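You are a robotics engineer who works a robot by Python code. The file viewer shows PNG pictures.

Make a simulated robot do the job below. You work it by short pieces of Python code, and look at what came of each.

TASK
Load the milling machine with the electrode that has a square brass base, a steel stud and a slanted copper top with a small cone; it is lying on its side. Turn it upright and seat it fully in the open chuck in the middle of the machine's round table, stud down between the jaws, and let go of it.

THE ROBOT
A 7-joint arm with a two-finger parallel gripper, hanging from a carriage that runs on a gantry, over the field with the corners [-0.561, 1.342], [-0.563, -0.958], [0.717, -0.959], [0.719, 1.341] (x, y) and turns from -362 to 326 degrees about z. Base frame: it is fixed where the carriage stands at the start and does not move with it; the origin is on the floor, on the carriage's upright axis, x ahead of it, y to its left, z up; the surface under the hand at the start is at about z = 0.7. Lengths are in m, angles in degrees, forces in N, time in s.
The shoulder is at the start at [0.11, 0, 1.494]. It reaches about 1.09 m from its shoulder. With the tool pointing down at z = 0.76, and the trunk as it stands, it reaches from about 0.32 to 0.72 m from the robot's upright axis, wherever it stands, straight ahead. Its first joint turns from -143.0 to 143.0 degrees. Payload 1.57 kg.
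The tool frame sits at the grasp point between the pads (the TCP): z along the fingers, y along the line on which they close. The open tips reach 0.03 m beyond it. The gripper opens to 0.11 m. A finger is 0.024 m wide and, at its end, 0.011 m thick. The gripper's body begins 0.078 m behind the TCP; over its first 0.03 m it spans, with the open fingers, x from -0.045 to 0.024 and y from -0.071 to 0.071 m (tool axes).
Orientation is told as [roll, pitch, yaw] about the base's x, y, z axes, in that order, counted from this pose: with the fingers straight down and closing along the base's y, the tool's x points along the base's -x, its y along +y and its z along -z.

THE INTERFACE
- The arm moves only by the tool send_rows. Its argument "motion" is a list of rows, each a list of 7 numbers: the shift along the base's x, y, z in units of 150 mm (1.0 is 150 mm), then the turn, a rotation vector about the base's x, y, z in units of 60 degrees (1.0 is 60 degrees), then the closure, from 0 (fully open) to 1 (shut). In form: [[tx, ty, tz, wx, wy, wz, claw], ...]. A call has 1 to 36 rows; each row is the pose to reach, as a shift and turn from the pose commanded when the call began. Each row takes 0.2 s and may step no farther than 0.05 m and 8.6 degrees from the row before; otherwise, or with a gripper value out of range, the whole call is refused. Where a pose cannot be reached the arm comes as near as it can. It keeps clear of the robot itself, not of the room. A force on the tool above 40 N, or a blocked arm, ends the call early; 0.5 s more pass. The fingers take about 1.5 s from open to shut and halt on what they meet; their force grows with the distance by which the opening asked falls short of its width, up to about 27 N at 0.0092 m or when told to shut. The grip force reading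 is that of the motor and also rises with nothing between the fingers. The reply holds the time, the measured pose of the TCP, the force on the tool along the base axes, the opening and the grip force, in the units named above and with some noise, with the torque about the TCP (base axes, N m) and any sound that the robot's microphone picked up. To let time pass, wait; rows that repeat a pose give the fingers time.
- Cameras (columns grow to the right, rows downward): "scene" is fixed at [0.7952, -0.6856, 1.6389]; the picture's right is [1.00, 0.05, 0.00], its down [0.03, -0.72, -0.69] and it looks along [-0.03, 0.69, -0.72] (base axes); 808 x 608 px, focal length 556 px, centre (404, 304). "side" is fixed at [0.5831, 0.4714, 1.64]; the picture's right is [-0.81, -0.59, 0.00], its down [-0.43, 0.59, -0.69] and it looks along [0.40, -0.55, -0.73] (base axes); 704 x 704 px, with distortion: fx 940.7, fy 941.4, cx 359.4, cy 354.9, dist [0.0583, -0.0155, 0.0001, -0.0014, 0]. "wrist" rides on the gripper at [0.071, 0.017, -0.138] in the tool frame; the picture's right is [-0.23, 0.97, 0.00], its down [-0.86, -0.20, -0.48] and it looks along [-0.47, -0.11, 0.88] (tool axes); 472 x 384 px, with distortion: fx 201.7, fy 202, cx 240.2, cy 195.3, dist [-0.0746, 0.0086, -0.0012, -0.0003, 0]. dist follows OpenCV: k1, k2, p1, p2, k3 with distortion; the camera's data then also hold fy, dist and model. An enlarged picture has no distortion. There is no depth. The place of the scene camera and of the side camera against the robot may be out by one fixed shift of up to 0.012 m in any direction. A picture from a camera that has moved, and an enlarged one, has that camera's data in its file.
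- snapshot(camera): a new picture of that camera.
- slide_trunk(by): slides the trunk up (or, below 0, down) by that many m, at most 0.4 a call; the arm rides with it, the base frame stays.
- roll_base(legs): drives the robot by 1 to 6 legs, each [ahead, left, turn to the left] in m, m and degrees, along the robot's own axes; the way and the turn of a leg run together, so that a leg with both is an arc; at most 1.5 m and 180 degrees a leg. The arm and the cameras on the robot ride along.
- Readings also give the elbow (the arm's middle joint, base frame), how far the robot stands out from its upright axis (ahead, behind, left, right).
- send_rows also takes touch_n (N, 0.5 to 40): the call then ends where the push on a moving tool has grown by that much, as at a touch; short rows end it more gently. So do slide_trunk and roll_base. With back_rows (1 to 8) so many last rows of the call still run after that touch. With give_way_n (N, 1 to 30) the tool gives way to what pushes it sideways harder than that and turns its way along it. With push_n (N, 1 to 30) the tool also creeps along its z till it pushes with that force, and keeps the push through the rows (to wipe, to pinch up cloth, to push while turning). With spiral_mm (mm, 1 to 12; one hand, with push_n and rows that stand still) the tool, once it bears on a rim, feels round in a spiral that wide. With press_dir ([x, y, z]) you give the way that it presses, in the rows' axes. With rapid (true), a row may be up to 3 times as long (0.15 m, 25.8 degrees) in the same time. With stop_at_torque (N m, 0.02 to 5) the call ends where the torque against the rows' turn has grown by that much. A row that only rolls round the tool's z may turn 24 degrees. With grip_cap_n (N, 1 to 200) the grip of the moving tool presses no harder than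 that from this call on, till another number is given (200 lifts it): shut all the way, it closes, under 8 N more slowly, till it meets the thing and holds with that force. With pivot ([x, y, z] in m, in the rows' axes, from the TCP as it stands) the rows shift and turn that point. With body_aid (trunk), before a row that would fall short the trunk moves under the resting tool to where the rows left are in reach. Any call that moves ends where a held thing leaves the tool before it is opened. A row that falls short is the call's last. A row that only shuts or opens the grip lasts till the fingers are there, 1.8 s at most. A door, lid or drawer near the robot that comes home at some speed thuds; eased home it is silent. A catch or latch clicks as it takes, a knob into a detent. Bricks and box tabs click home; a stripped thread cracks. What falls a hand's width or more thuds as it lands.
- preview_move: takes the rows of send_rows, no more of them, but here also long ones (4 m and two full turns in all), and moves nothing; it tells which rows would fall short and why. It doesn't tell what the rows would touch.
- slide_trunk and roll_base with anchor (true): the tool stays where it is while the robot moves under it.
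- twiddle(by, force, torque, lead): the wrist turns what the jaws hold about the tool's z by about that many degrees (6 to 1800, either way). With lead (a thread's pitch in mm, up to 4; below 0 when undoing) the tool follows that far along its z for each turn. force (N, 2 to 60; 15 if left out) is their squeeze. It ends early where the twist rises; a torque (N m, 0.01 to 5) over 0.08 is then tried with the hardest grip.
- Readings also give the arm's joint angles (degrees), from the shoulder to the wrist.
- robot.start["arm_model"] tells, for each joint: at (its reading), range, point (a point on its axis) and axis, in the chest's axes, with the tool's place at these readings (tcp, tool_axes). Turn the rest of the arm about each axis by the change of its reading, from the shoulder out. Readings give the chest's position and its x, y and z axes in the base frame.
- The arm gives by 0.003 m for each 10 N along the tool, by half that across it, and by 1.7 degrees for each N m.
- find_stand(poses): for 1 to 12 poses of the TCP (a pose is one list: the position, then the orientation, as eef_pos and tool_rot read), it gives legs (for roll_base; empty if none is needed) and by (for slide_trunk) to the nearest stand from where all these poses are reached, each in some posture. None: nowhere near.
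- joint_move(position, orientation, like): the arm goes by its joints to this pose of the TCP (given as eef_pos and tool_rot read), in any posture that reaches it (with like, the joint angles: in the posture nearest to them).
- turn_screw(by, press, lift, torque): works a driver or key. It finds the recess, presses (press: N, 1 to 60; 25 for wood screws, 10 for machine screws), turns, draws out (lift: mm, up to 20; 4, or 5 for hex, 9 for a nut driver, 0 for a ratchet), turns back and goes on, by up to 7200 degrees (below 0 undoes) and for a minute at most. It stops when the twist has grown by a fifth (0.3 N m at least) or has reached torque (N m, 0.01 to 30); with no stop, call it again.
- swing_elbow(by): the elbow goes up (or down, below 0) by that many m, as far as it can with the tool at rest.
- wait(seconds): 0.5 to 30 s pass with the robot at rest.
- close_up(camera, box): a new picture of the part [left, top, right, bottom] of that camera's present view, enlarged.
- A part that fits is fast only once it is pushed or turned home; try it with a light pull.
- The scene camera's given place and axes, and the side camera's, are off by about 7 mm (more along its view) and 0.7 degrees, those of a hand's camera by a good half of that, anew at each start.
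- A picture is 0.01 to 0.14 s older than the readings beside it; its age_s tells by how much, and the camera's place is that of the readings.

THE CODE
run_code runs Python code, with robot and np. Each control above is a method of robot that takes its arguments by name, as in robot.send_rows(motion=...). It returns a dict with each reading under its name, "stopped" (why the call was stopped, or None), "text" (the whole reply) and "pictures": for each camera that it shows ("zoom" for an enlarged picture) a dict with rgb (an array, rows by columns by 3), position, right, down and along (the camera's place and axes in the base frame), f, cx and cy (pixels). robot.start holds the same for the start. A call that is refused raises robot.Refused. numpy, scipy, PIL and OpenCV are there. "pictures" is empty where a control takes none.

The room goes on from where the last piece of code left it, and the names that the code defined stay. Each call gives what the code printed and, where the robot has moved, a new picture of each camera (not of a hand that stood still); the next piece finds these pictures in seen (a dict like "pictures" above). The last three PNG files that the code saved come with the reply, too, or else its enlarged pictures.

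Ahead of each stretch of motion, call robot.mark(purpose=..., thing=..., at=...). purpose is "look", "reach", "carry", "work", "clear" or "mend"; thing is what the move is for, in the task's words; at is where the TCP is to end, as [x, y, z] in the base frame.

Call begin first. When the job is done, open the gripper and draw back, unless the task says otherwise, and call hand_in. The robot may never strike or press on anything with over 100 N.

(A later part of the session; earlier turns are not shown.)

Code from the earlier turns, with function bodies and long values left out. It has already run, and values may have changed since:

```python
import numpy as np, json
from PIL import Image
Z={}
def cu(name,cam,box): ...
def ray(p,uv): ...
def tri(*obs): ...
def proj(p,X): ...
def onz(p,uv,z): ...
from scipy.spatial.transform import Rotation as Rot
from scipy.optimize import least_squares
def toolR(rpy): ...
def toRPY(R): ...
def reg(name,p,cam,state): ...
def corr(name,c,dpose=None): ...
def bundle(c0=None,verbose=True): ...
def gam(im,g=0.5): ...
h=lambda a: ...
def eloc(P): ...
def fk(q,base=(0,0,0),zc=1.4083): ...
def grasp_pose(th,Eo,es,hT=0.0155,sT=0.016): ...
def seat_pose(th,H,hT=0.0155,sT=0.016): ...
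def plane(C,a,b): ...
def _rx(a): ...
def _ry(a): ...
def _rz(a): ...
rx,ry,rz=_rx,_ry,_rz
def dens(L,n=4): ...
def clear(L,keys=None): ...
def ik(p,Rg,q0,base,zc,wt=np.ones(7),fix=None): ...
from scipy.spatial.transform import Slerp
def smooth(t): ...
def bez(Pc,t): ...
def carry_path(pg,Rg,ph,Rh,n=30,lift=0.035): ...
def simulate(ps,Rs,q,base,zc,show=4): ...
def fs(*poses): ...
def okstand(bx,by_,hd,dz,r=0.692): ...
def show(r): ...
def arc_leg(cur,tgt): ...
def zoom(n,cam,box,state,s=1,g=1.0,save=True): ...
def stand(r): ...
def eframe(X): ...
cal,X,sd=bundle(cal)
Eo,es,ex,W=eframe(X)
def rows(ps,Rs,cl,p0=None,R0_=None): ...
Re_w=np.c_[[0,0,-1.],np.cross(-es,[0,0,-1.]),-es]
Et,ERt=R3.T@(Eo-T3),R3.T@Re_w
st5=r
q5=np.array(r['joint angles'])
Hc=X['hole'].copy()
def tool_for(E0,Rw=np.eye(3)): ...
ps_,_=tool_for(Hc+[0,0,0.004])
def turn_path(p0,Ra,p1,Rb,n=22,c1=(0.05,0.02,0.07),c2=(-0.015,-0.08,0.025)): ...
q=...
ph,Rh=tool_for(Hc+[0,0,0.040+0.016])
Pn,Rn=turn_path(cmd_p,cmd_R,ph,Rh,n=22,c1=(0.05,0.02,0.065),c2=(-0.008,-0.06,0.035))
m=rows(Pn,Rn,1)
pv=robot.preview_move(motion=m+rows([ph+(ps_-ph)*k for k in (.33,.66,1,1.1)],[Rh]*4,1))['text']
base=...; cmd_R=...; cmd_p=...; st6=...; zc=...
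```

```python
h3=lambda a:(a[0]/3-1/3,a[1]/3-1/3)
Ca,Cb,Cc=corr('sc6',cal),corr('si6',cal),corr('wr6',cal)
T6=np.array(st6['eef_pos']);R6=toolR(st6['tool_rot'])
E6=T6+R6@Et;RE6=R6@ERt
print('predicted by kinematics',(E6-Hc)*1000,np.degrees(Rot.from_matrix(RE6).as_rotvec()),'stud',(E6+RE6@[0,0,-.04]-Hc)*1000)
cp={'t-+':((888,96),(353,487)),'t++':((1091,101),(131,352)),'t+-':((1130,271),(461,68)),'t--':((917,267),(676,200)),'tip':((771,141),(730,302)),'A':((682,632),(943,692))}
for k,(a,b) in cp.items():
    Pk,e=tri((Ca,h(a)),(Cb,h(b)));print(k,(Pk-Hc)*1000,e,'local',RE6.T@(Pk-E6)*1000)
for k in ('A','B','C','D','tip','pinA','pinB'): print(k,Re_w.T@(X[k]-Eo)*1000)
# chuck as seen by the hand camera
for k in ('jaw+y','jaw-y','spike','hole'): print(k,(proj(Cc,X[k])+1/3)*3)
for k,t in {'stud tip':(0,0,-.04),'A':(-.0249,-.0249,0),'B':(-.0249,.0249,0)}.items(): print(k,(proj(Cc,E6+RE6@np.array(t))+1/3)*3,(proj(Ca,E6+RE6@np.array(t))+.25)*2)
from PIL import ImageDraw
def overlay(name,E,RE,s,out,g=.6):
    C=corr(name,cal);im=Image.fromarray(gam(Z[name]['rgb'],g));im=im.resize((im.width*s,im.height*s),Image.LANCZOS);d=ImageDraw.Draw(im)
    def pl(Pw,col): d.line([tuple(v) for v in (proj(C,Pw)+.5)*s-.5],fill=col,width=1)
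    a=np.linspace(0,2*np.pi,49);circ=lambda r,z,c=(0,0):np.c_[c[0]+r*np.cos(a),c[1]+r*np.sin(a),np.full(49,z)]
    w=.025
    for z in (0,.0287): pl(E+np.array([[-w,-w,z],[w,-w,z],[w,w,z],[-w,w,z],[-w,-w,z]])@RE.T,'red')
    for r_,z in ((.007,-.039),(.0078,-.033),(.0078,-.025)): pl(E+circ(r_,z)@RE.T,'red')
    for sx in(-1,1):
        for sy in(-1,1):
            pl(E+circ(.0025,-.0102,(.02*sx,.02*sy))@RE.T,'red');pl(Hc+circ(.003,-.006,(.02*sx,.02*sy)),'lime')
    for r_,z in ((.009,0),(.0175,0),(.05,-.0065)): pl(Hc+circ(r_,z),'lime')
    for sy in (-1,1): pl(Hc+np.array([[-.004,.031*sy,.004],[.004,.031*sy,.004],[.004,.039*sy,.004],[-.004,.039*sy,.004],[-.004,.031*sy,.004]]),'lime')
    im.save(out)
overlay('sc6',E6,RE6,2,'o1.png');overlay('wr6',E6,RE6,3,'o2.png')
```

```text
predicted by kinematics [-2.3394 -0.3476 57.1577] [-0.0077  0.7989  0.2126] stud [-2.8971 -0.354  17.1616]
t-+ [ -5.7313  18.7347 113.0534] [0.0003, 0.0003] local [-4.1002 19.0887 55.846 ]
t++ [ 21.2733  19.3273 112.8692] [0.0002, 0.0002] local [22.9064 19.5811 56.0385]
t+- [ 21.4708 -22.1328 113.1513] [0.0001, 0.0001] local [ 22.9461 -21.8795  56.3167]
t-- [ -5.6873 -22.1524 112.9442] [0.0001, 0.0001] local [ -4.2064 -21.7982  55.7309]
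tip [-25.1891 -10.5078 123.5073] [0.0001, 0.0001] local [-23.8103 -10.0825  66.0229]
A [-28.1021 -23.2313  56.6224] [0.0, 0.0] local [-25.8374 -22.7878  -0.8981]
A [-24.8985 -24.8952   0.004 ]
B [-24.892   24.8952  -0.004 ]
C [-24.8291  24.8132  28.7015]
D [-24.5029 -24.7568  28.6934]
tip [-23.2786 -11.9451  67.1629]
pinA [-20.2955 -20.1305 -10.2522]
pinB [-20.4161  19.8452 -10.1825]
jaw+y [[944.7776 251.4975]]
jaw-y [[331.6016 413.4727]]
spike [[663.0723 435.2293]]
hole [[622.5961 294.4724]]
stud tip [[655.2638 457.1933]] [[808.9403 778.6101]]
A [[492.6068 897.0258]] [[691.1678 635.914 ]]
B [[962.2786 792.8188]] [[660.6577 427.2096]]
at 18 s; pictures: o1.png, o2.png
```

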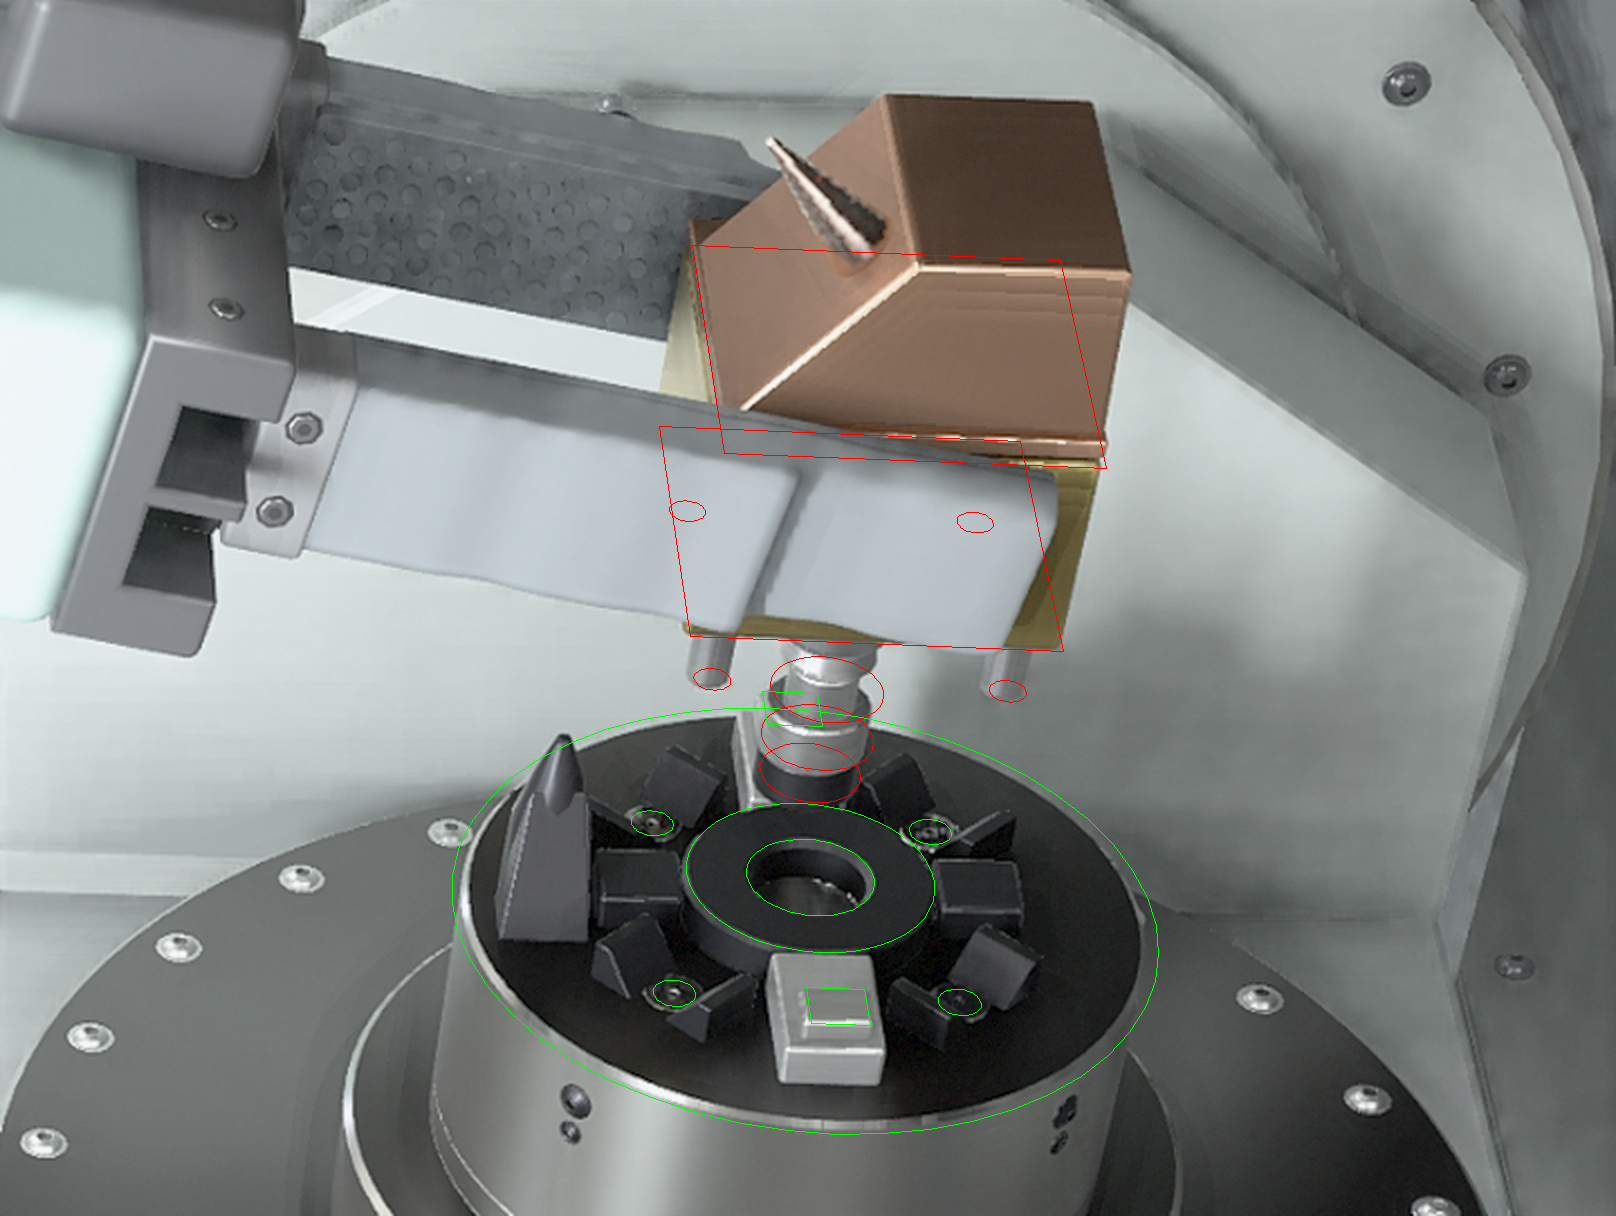

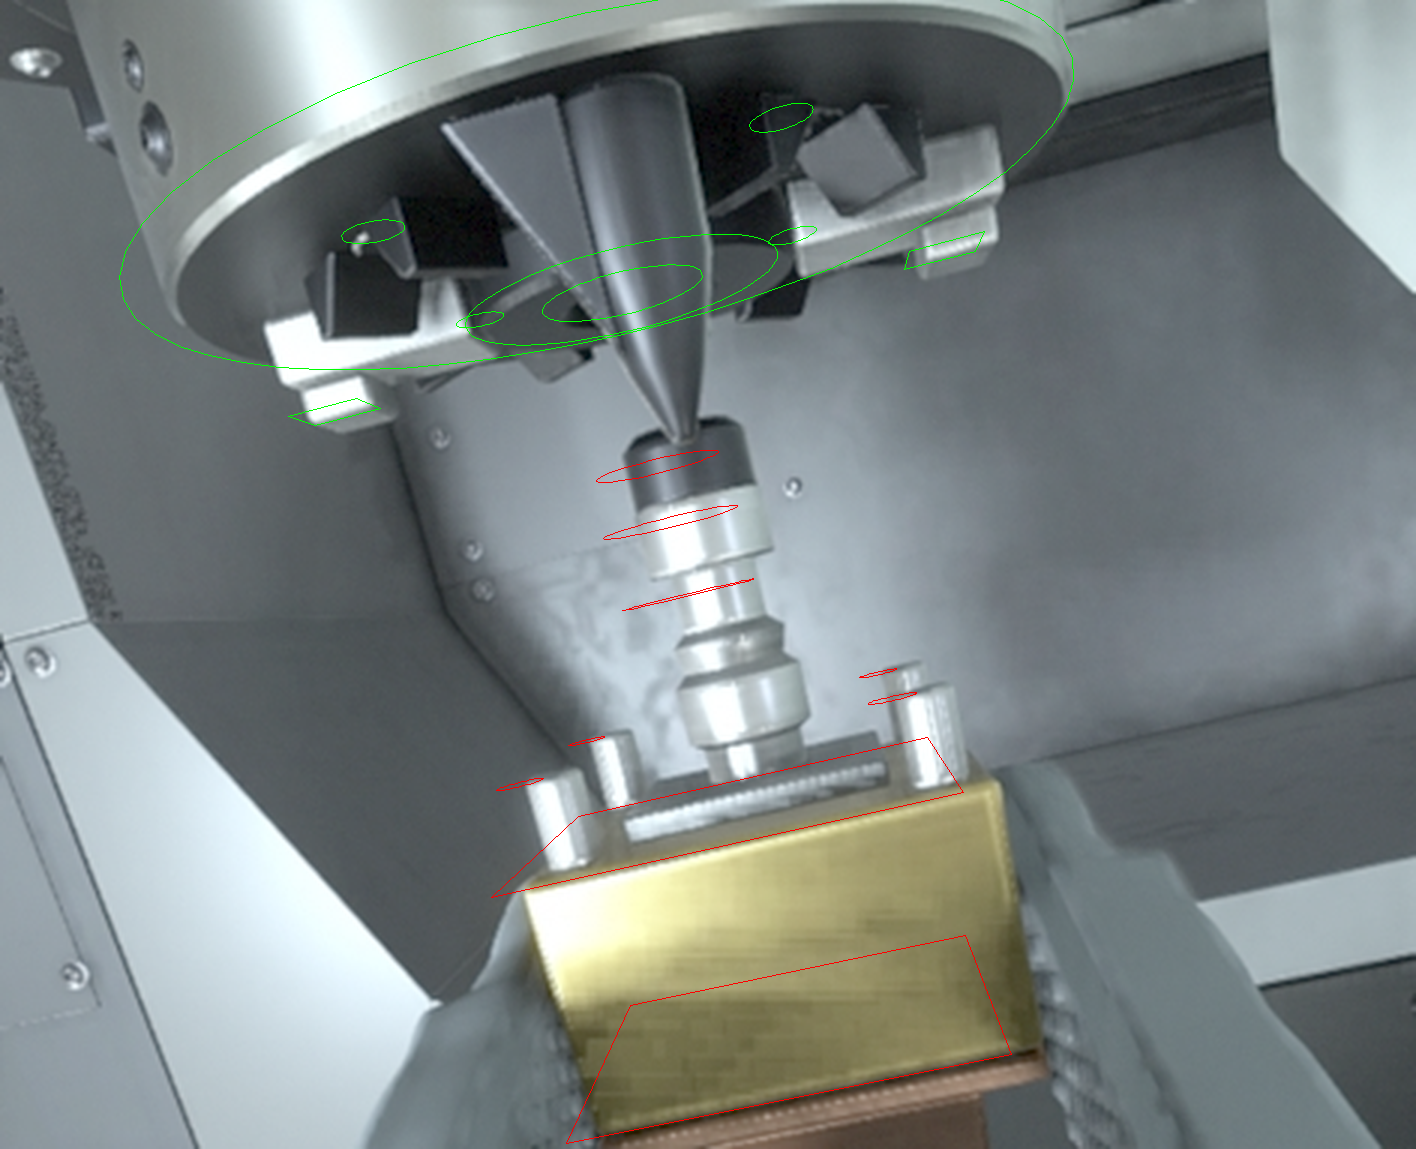

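```python
w=.0249
MOD={'A':(-w,-w,0),'B':(-w,w,0),'C':(-w,w,.0287),'D':(-w,-w,.0287),'A2':(w,-w,0),'D2':(w,-w,.0287),'tip':(-.0233,-.01195,.0672),
'p--':(-.0202,-.02,-.0102),'p+-':(.0202,-.02,-.0102),'p-+':(-.0202,.02,-.0102),'p++':(.0202,.02,-.0102)}
eo=[('sc6','A',h((682,633)),1),('sc6','A2',h((1060,648)),1),('sc6','D2',h((1100,461)),1),('sc6','tip',h((771,141)),1),('sc6','p--',h((707,677)),1),('sc6','p+-',h((1000,691)),1),
('si6','A',h((943,692)),1.5),('si6','tip',h((730,302)),1.5),('si6','D',h((904,497)),2),
('wr6','A',h3((525,884)),1),('wr6','B',h3((999,780)),1),('wr6','C',h3((1041,1050)),1),('wr6','D',h3((598,1134)),1.5),
('wr6','p--',h3((554,776)),1),('wr6','p-+',h3((927,689)),1),('wr6','p+-',h3((611,736)),1),('wr6','p++',h3((903,667)),1)]
# stud / collar centres: only the sideways coordinate is used
ax=[('sc6',-.033,h((811,740)),0.7),('sc6',-.039,h((804,778)),0.7),('wr6',-.036,h3((688,470)),.7),('wr6',-.028,h3((707,538)),.7),('wr6',-.011,h3((744,702)),.7)]
co=[('jaw+y',h3((959,260)),1),('jaw-y',h3((350,421)),1),('spike',h3((681,441)),1)]
def fitE(x):
    E=E6+x[:3];RE=Rot.from_rotvec(x[3:6]).as_matrix()
    C={'sc6':Ca,'si6':Cb,'wr6':corr('wr6',cal,x[6:12])}
    r=[x[6:9]/.003,x[9:12]/np.radians(.5)]
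    for n,k,uv,s in eo: r.append((proj(C[n],E+RE@np.array(MOD[k]))[0]-uv)/s)
    for n,z,uv,s in ax:
        a,b=proj(C[n],[E+RE@[0,0,z],E+RE@[0,0,z+.01]]);d=(b-a)/np.linalg.norm(b-a);r.append([((a-uv)@[-d[1],d[0]])/s])
    for k,uv,s in co: r.append((proj(C['wr6'],X[k])[0]-uv)/s)
    return np.concatenate(r)
sol=least_squares(fitE,np.zeros(12),x_scale=1e-3,loss='soft_l1');x=sol.x
Em=E6+x[:3];REm=Rot.from_rotvec(x[3:6]).as_matrix();sdv=np.sqrt(np.diag(np.linalg.inv(sol.jac.T@sol.jac)))
print((Em-Hc)*1000,np.degrees(x[3:6]),'stud',(Em+REm@[0,0,-.04]-Hc)*1000);print(sdv[:3]*1000,np.degrees(sdv[3:6]));print(x[6:9]*1000,np.degrees(x[9:]));print(np.round(sol.fun,1))
print('chuck yaw',np.degrees(np.arctan2(*(X['pad+x-y']+X['pad+x+y']-X['pad-x-y']-X['pad-x+y'])[[1,0]])),np.degrees(np.arctan2(*((X['jaw+y']-X['jaw-y'])[[0,1]]*[-1,1]))))
print('pads',[(X[k]-Hc)*1000 for k in X if k.startswith('pad')])
Bt=np.array([X[k] for k in X if k.startswith('bolt')]);print('table tilt deg',np.degrees(np.linalg.lstsq(np.c_[Bt[:,:2]-Hc[:2],np.ones(len(Bt))],Bt[:,2],rcond=None)[0][:2]))
```

```text
[-2.7701  1.5997 56.1862] [ 0.1012  0.6637 -0.0245] stud [-3.2334  1.6705 16.189 ]
[0.1226 0.1613 0.1503] [0.1952 0.1352 0.3476]
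[-0.6631 -1.54   -0.8536] [ 0.0659  0.2515 -0.0006]
[-0.2 -0.5 -0.3  0.1  0.5 -0.   1.4  0.3 -1.9  0.4 -1.2  2.8 -0.8 -0.3 -1.  -0.1  1.5 -1.  -1.  -0.5 -0.3 -0.3 -0.8 -0.  -0.   1.  -0.9  0.8  0.6
 -1.6 -0.2  0.1 -0.7 -0.4 -0.4 -0.1  0.2 -0.1  0.1  0.3  0.2 -0.2 -1.2  0.3 -0.  -0.1 -0.2 -0.2 -0.2  0.6  0.2]
chuck yaw -0.09738989327614866 0.04692944776425237
pads [array([ 19.9883, -19.9882,  -5.9766]), array([-19.9644, -19.94  ,  -5.9047]), array([-20.0653,  19.9782,  -6.0009]), array([20.0174, 19.8904, -5.866 ])]
table tilt deg [0.1358 0.0849]
at 18 s; pictures: none, as the robot has not moved
```

```python
dR=Rot.from_rotvec(np.radians([-0.08,-0.62,0])).as_matrix()
p_al=cmd_p+(Hc+[0,0,Em[2]-Hc[2]]-Em)+(dR-np.eye(3))@(T6-Em);R_al=dR@cmd_R
print(p_al-cmd_p)
dz=[.002,.005,.009,.013,.017,.021,.026,.031,.036,.041,.046,.050,.053,.055]
k=[.4,.8,1]+[1]*11
Pn=[cmd_p+(p_al-cmd_p)*a-[0,0,d] for a,d in zip(k,dz)]
Rn=[Rot.from_rotvec(Rot.from_matrix(dR).as_rotvec()*a).as_matrix()@cmd_R for a in k]
m=rows(Pn,Rn,1)
robot.mark(purpose='carry',thing='electrode',at=[float(v) for v in p_al-[0,0,.052]])
r=robot.send_rows(motion=m,touch_n=8);show(r);st7=r;print(r['text'])
zoom('sc7','scene',[462,150,582,240],st7,2,.6)
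zoom('wr7','wrist',[150,65,310,215],st7,2,.6)
```

```text
[ 0.0025 -0.0016 -0.0001]
{'stopped': None, 'time_s': 21.5, 'eef_pos': [0.9656, 0.1912, 1.0166], 'tool_rot': [-0.5, -80.0, 0.6], 'force': [-2.2, -0.7, -3.2], 'ft_torque': [0.04, 0.16, -0.17], 'opening': 0.0511, 'gripper_force': 27.1, 'joint angles': [-32.7, 9.1, 29.6, 18.5, 20.0, -11.1, 32.1], 'robot x, y, heading': [0.074, 0.1899, -0.1], 'chest position': [0.0689, 0.189, 1.2882]}
  >> ["joints allow a turn about the tool's z of: [210.0, -210.0]"]
time_s: 21.5
eef_pos: [0.9656, 0.1912, 1.0166]
tool_rot: [-0.5, -80.0, 0.6]
force: [-2.2, -0.7, -3.2]
ft_torque: [0.04, 0.16, -0.17]
opening: 0.0511
gripper_force: 27.1
joint angles: [-32.7, 9.1, 29.6, 18.5, 20.0, -11.1, 32.1]
elbow: [0.4984, 0.1328, 1.0094]
joints allow a turn about the tool's z of: [210.0, -210.0]
trunk travel left (down, up): [-0.237, 0.358]
robot x, y, heading: [0.074, 0.1899, -0.1]
stands out: [0.928, 0.141, 0.118, 0.134]
chest position: [0.0689, 0.189, 1.2882]
chest axes: [[1.0, -0.0025, -0.0006], [0.0025, 1.0, -0.0001], [0.0006, 0.0001, 1.0]]
at 22 s; pictures: scene, wrist, side, sc7.png, wr7.png
```

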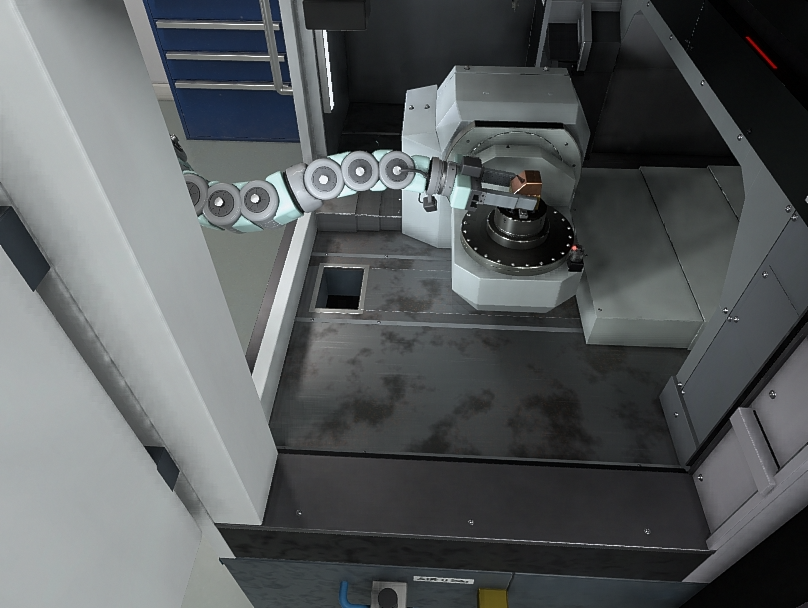

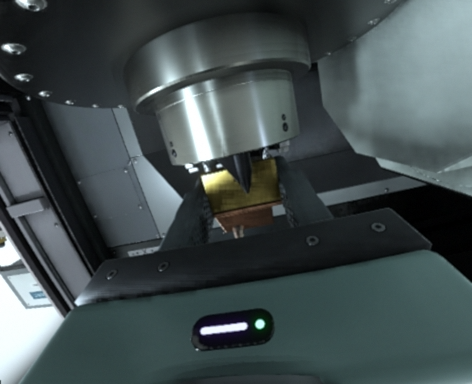

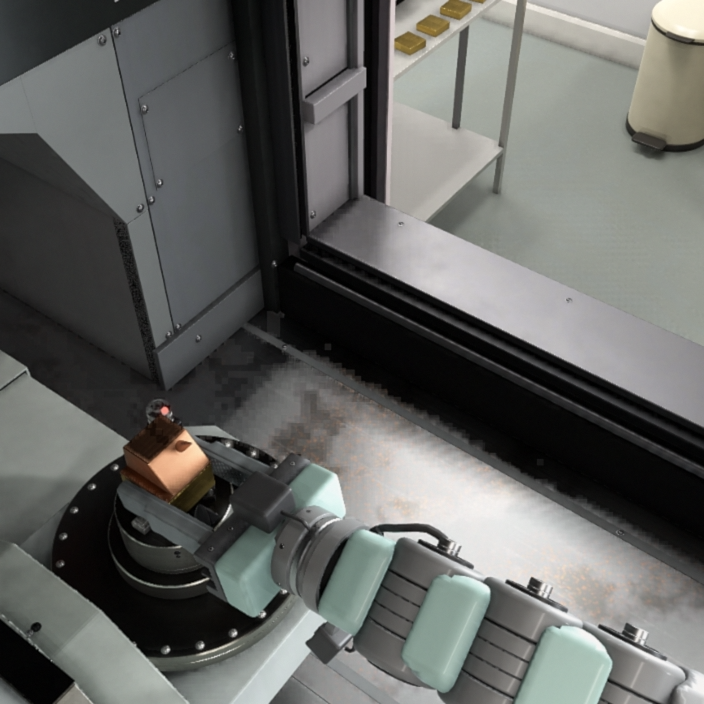

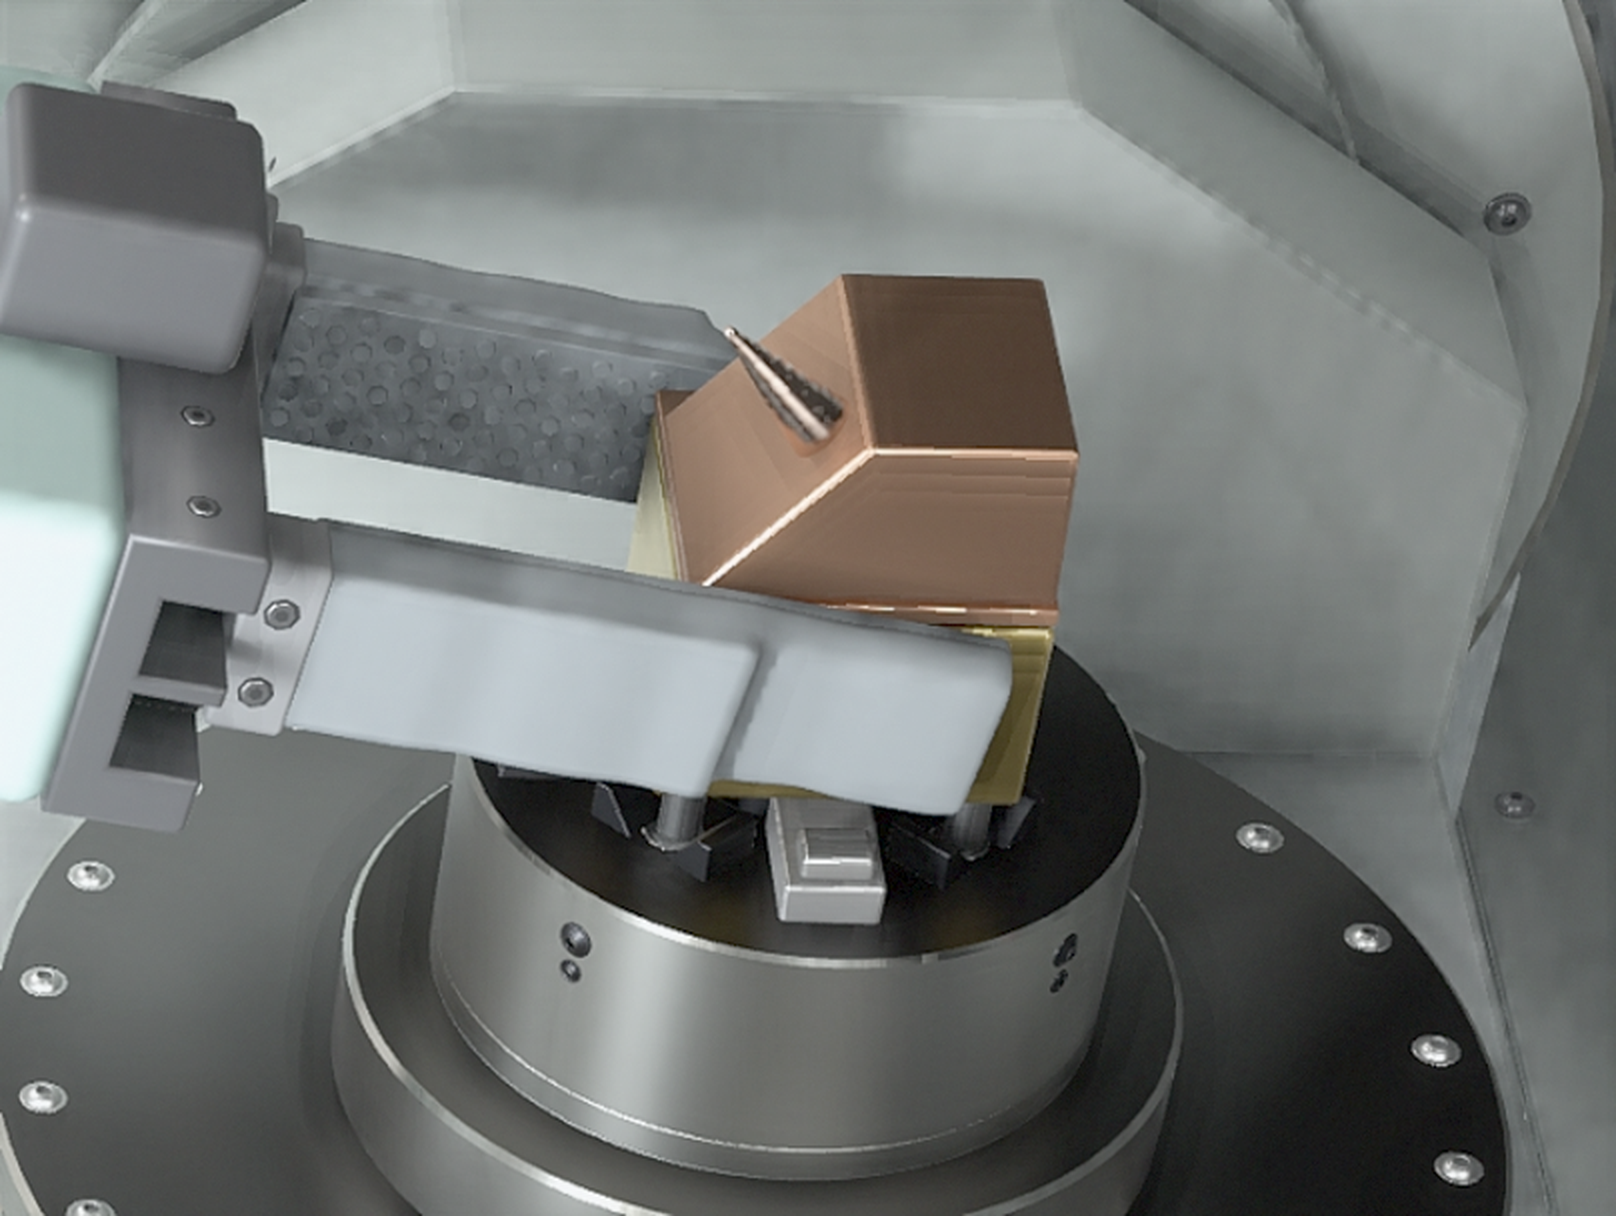

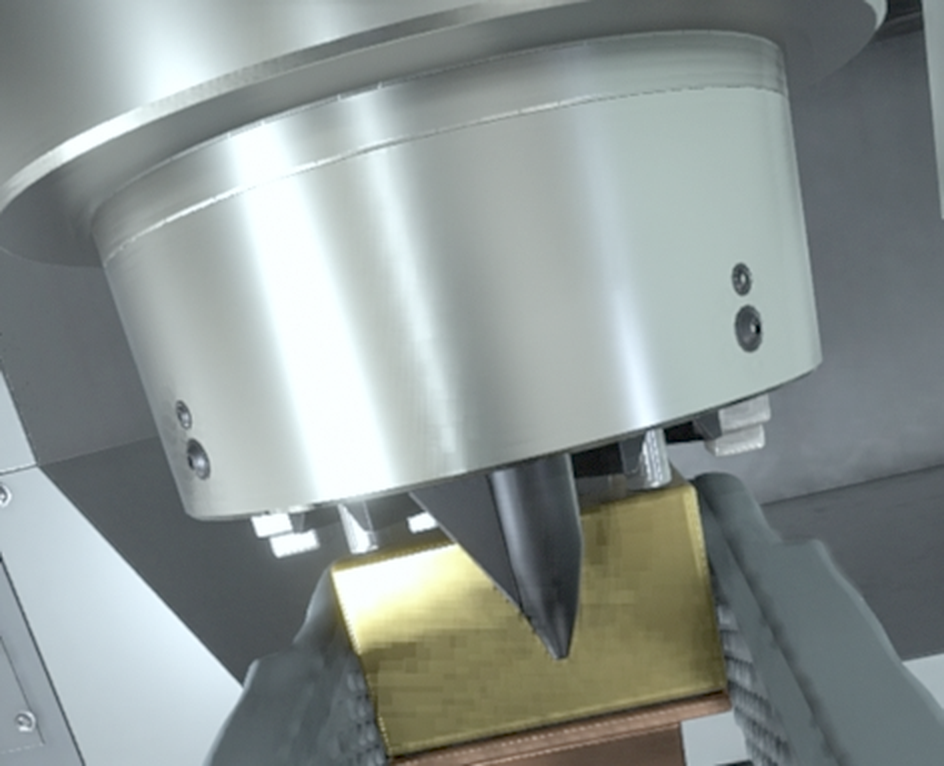

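```python
zoom('si7','side',[105,400,245,540],st7,2,.7)
zoom('sc7b','scene',[492,185,548,227],st7,2,.45)
C7=corr('sc7',cal)
for zz in (0.0042,0.0052,0.0062):
    print(zz,{k:np.round((proj(C7,Hc+[0,0,zz]+np.array(MOD[k]))[0]+.25)*2,1) for k in ('A2','D2','tip','p--')})
```

```text
0.0042 {'A2': array([1011.3,  804.8]), 'D2': array([1047.9,  635.3]), 'tip': array([726.7, 330.3]), 'p--': array([673. , 831.6])}
0.0052 {'A2': array([1012.5,  799.1]), 'D2': array([1049.2,  629.3]), 'tip': array([727.7, 324. ]), 'p--': array([674. , 825.8])}
0.0062 {'A2': array([1013.8,  793.3]), 'D2': array([1050.5,  623.3]), 'tip': array([728.8, 317.6]), 'p--': array([675. , 820.1])}
at 22 s; pictures: si7.png, sc7b.png
```

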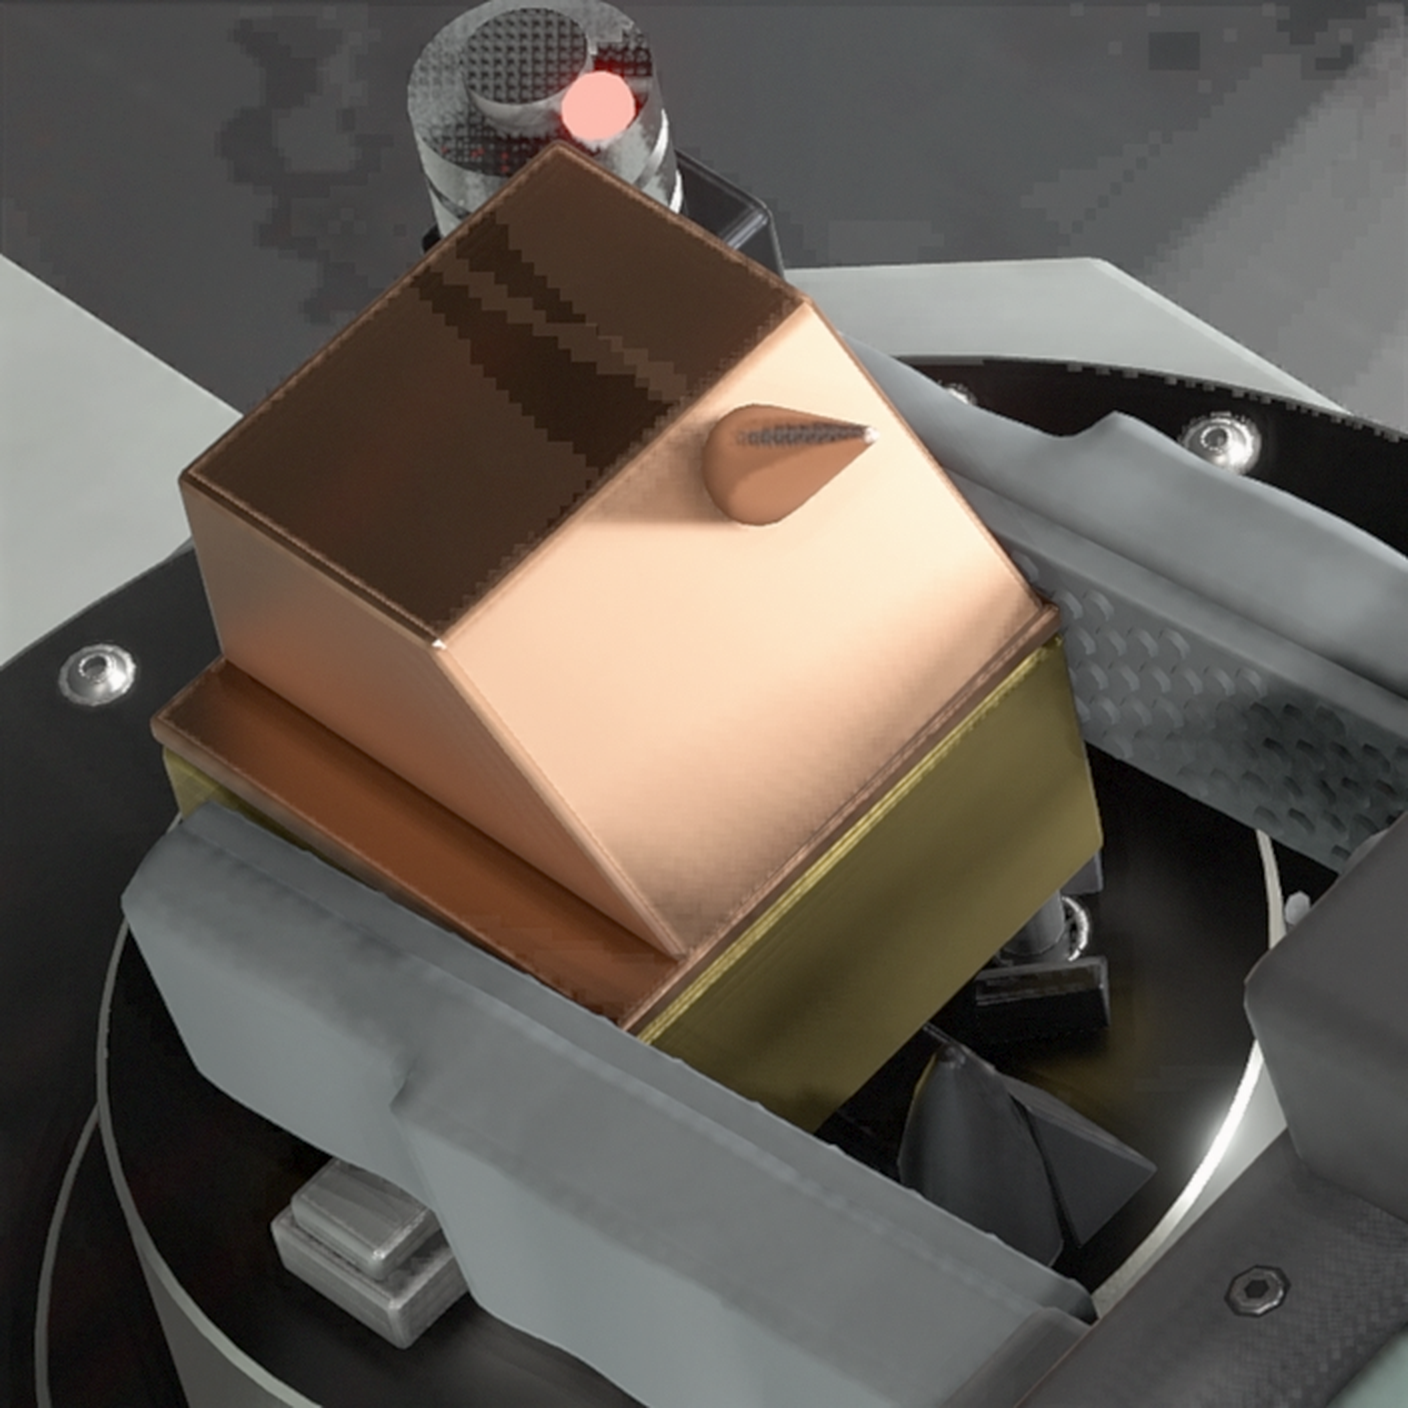

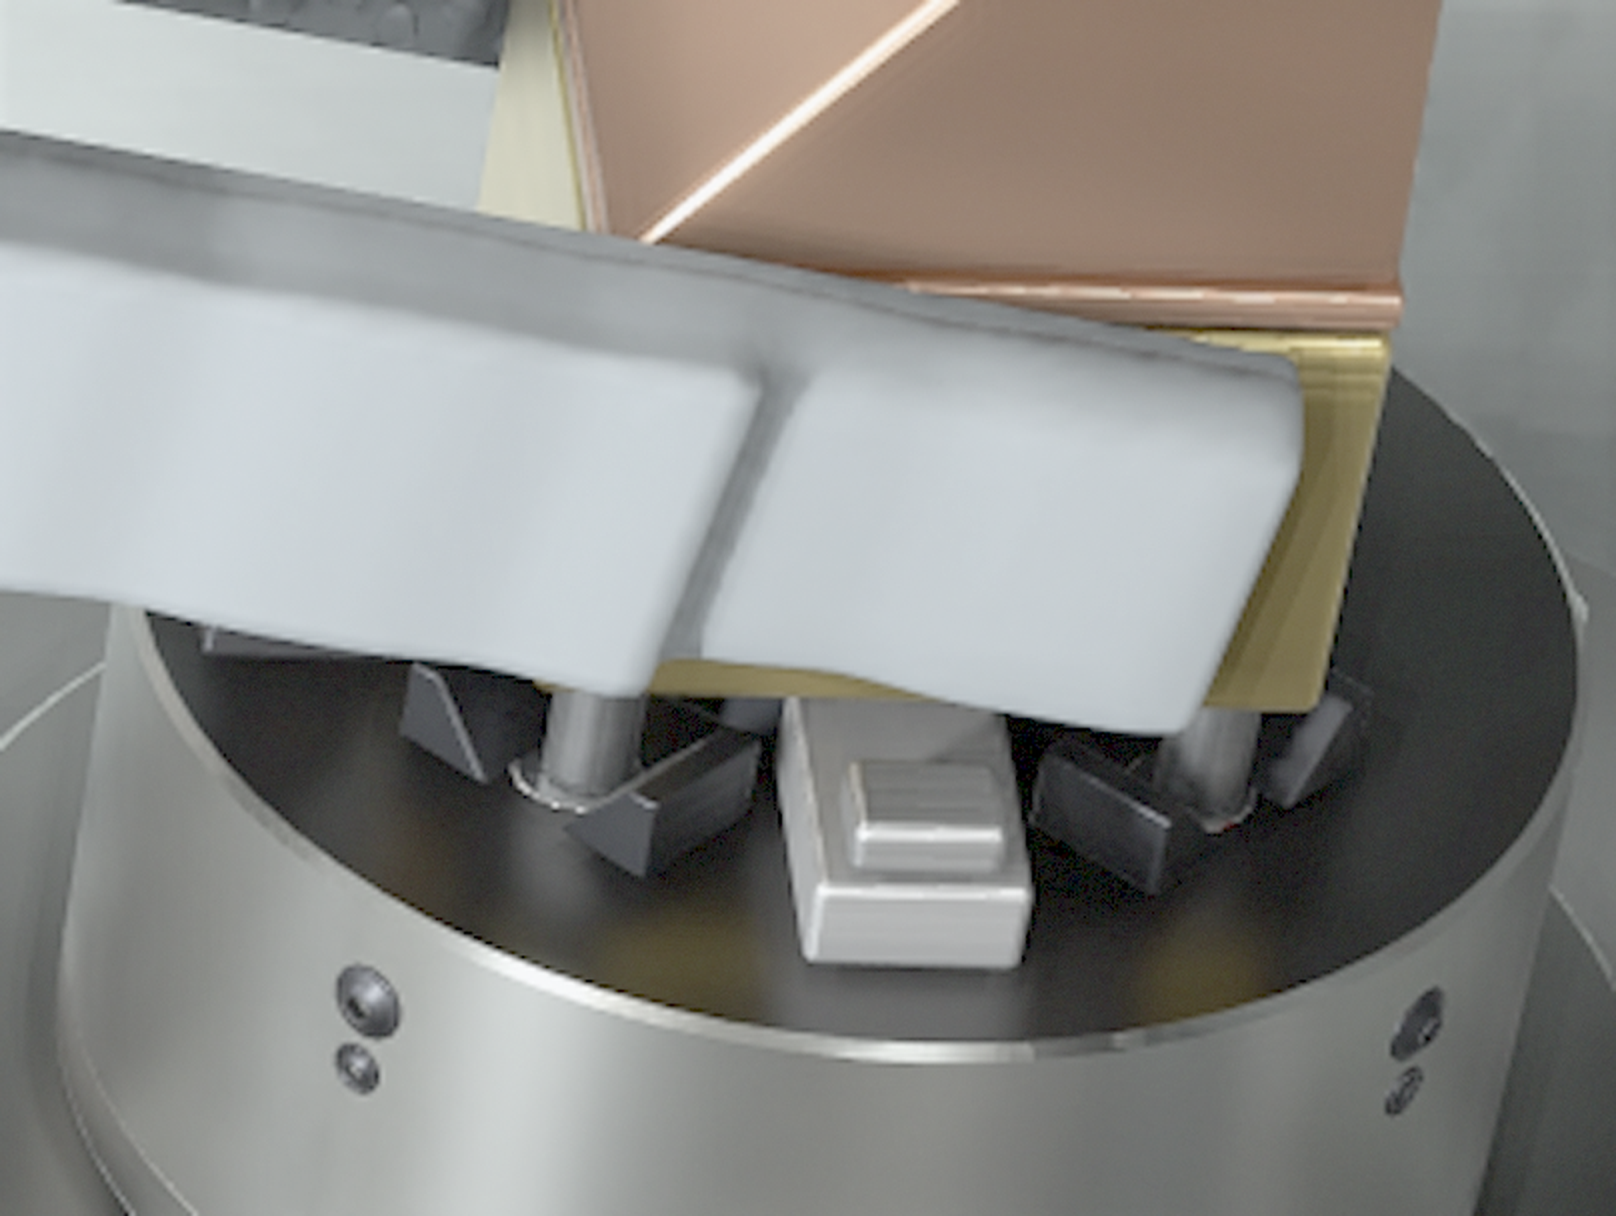

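```python
cmd_p,cmd_R=Pn[-1].copy(),Rn[-1].copy()
piv=np.array([Hc[0],Hc[1],cmd_p[2]])
Pp=[];Rp=[]
for a,d in ((.5,.001),(1,.002),(1,.003)):
    Q=rz(np.radians(-0.6*a));Pp.append(piv+Q@(cmd_p-piv)+[-.0007*a,0,-d]);Rp.append(Q@cmd_R)
robot.mark(purpose='work',thing='electrode',at=[float(v) for v in Pp[-1]])
r=robot.send_rows(motion=rows(Pp,Rp,1),touch_n=20);show(r);st8=r
zoom('sc8','scene',[462,150,582,240],st8,2,.6,save=False)
zoom('si8','side',[105,400,245,540],st8,2,.7)
zoom('sc8b','scene',[492,185,548,227],st8,2,.45)
```

```text
{'stopped': None, 'time_s': 22.3, 'eef_pos': [0.9656, 0.1912, 1.0166], 'tool_rot': [-0.7, -80.3, 0.6], 'force': [-4.3, -3.1, 5.9], 'ft_torque': [0.29, 0.31, 0.07], 'opening': 0.0511, 'gripper_force': 27.2, 'joint angles': [-32.8, 9.0, 29.4, 18.6, 18.5, -11.2, 33.3], 'robot x, y, heading': [0.074, 0.1899, -0.1], 'chest position': [0.0694, 0.1888, 1.2881]}
  >> ["joints allow a turn about the tool's z of: [200.0, -210.0]"]
at 22 s; pictures: scene, wrist, side, si8.png, sc8b.png
```

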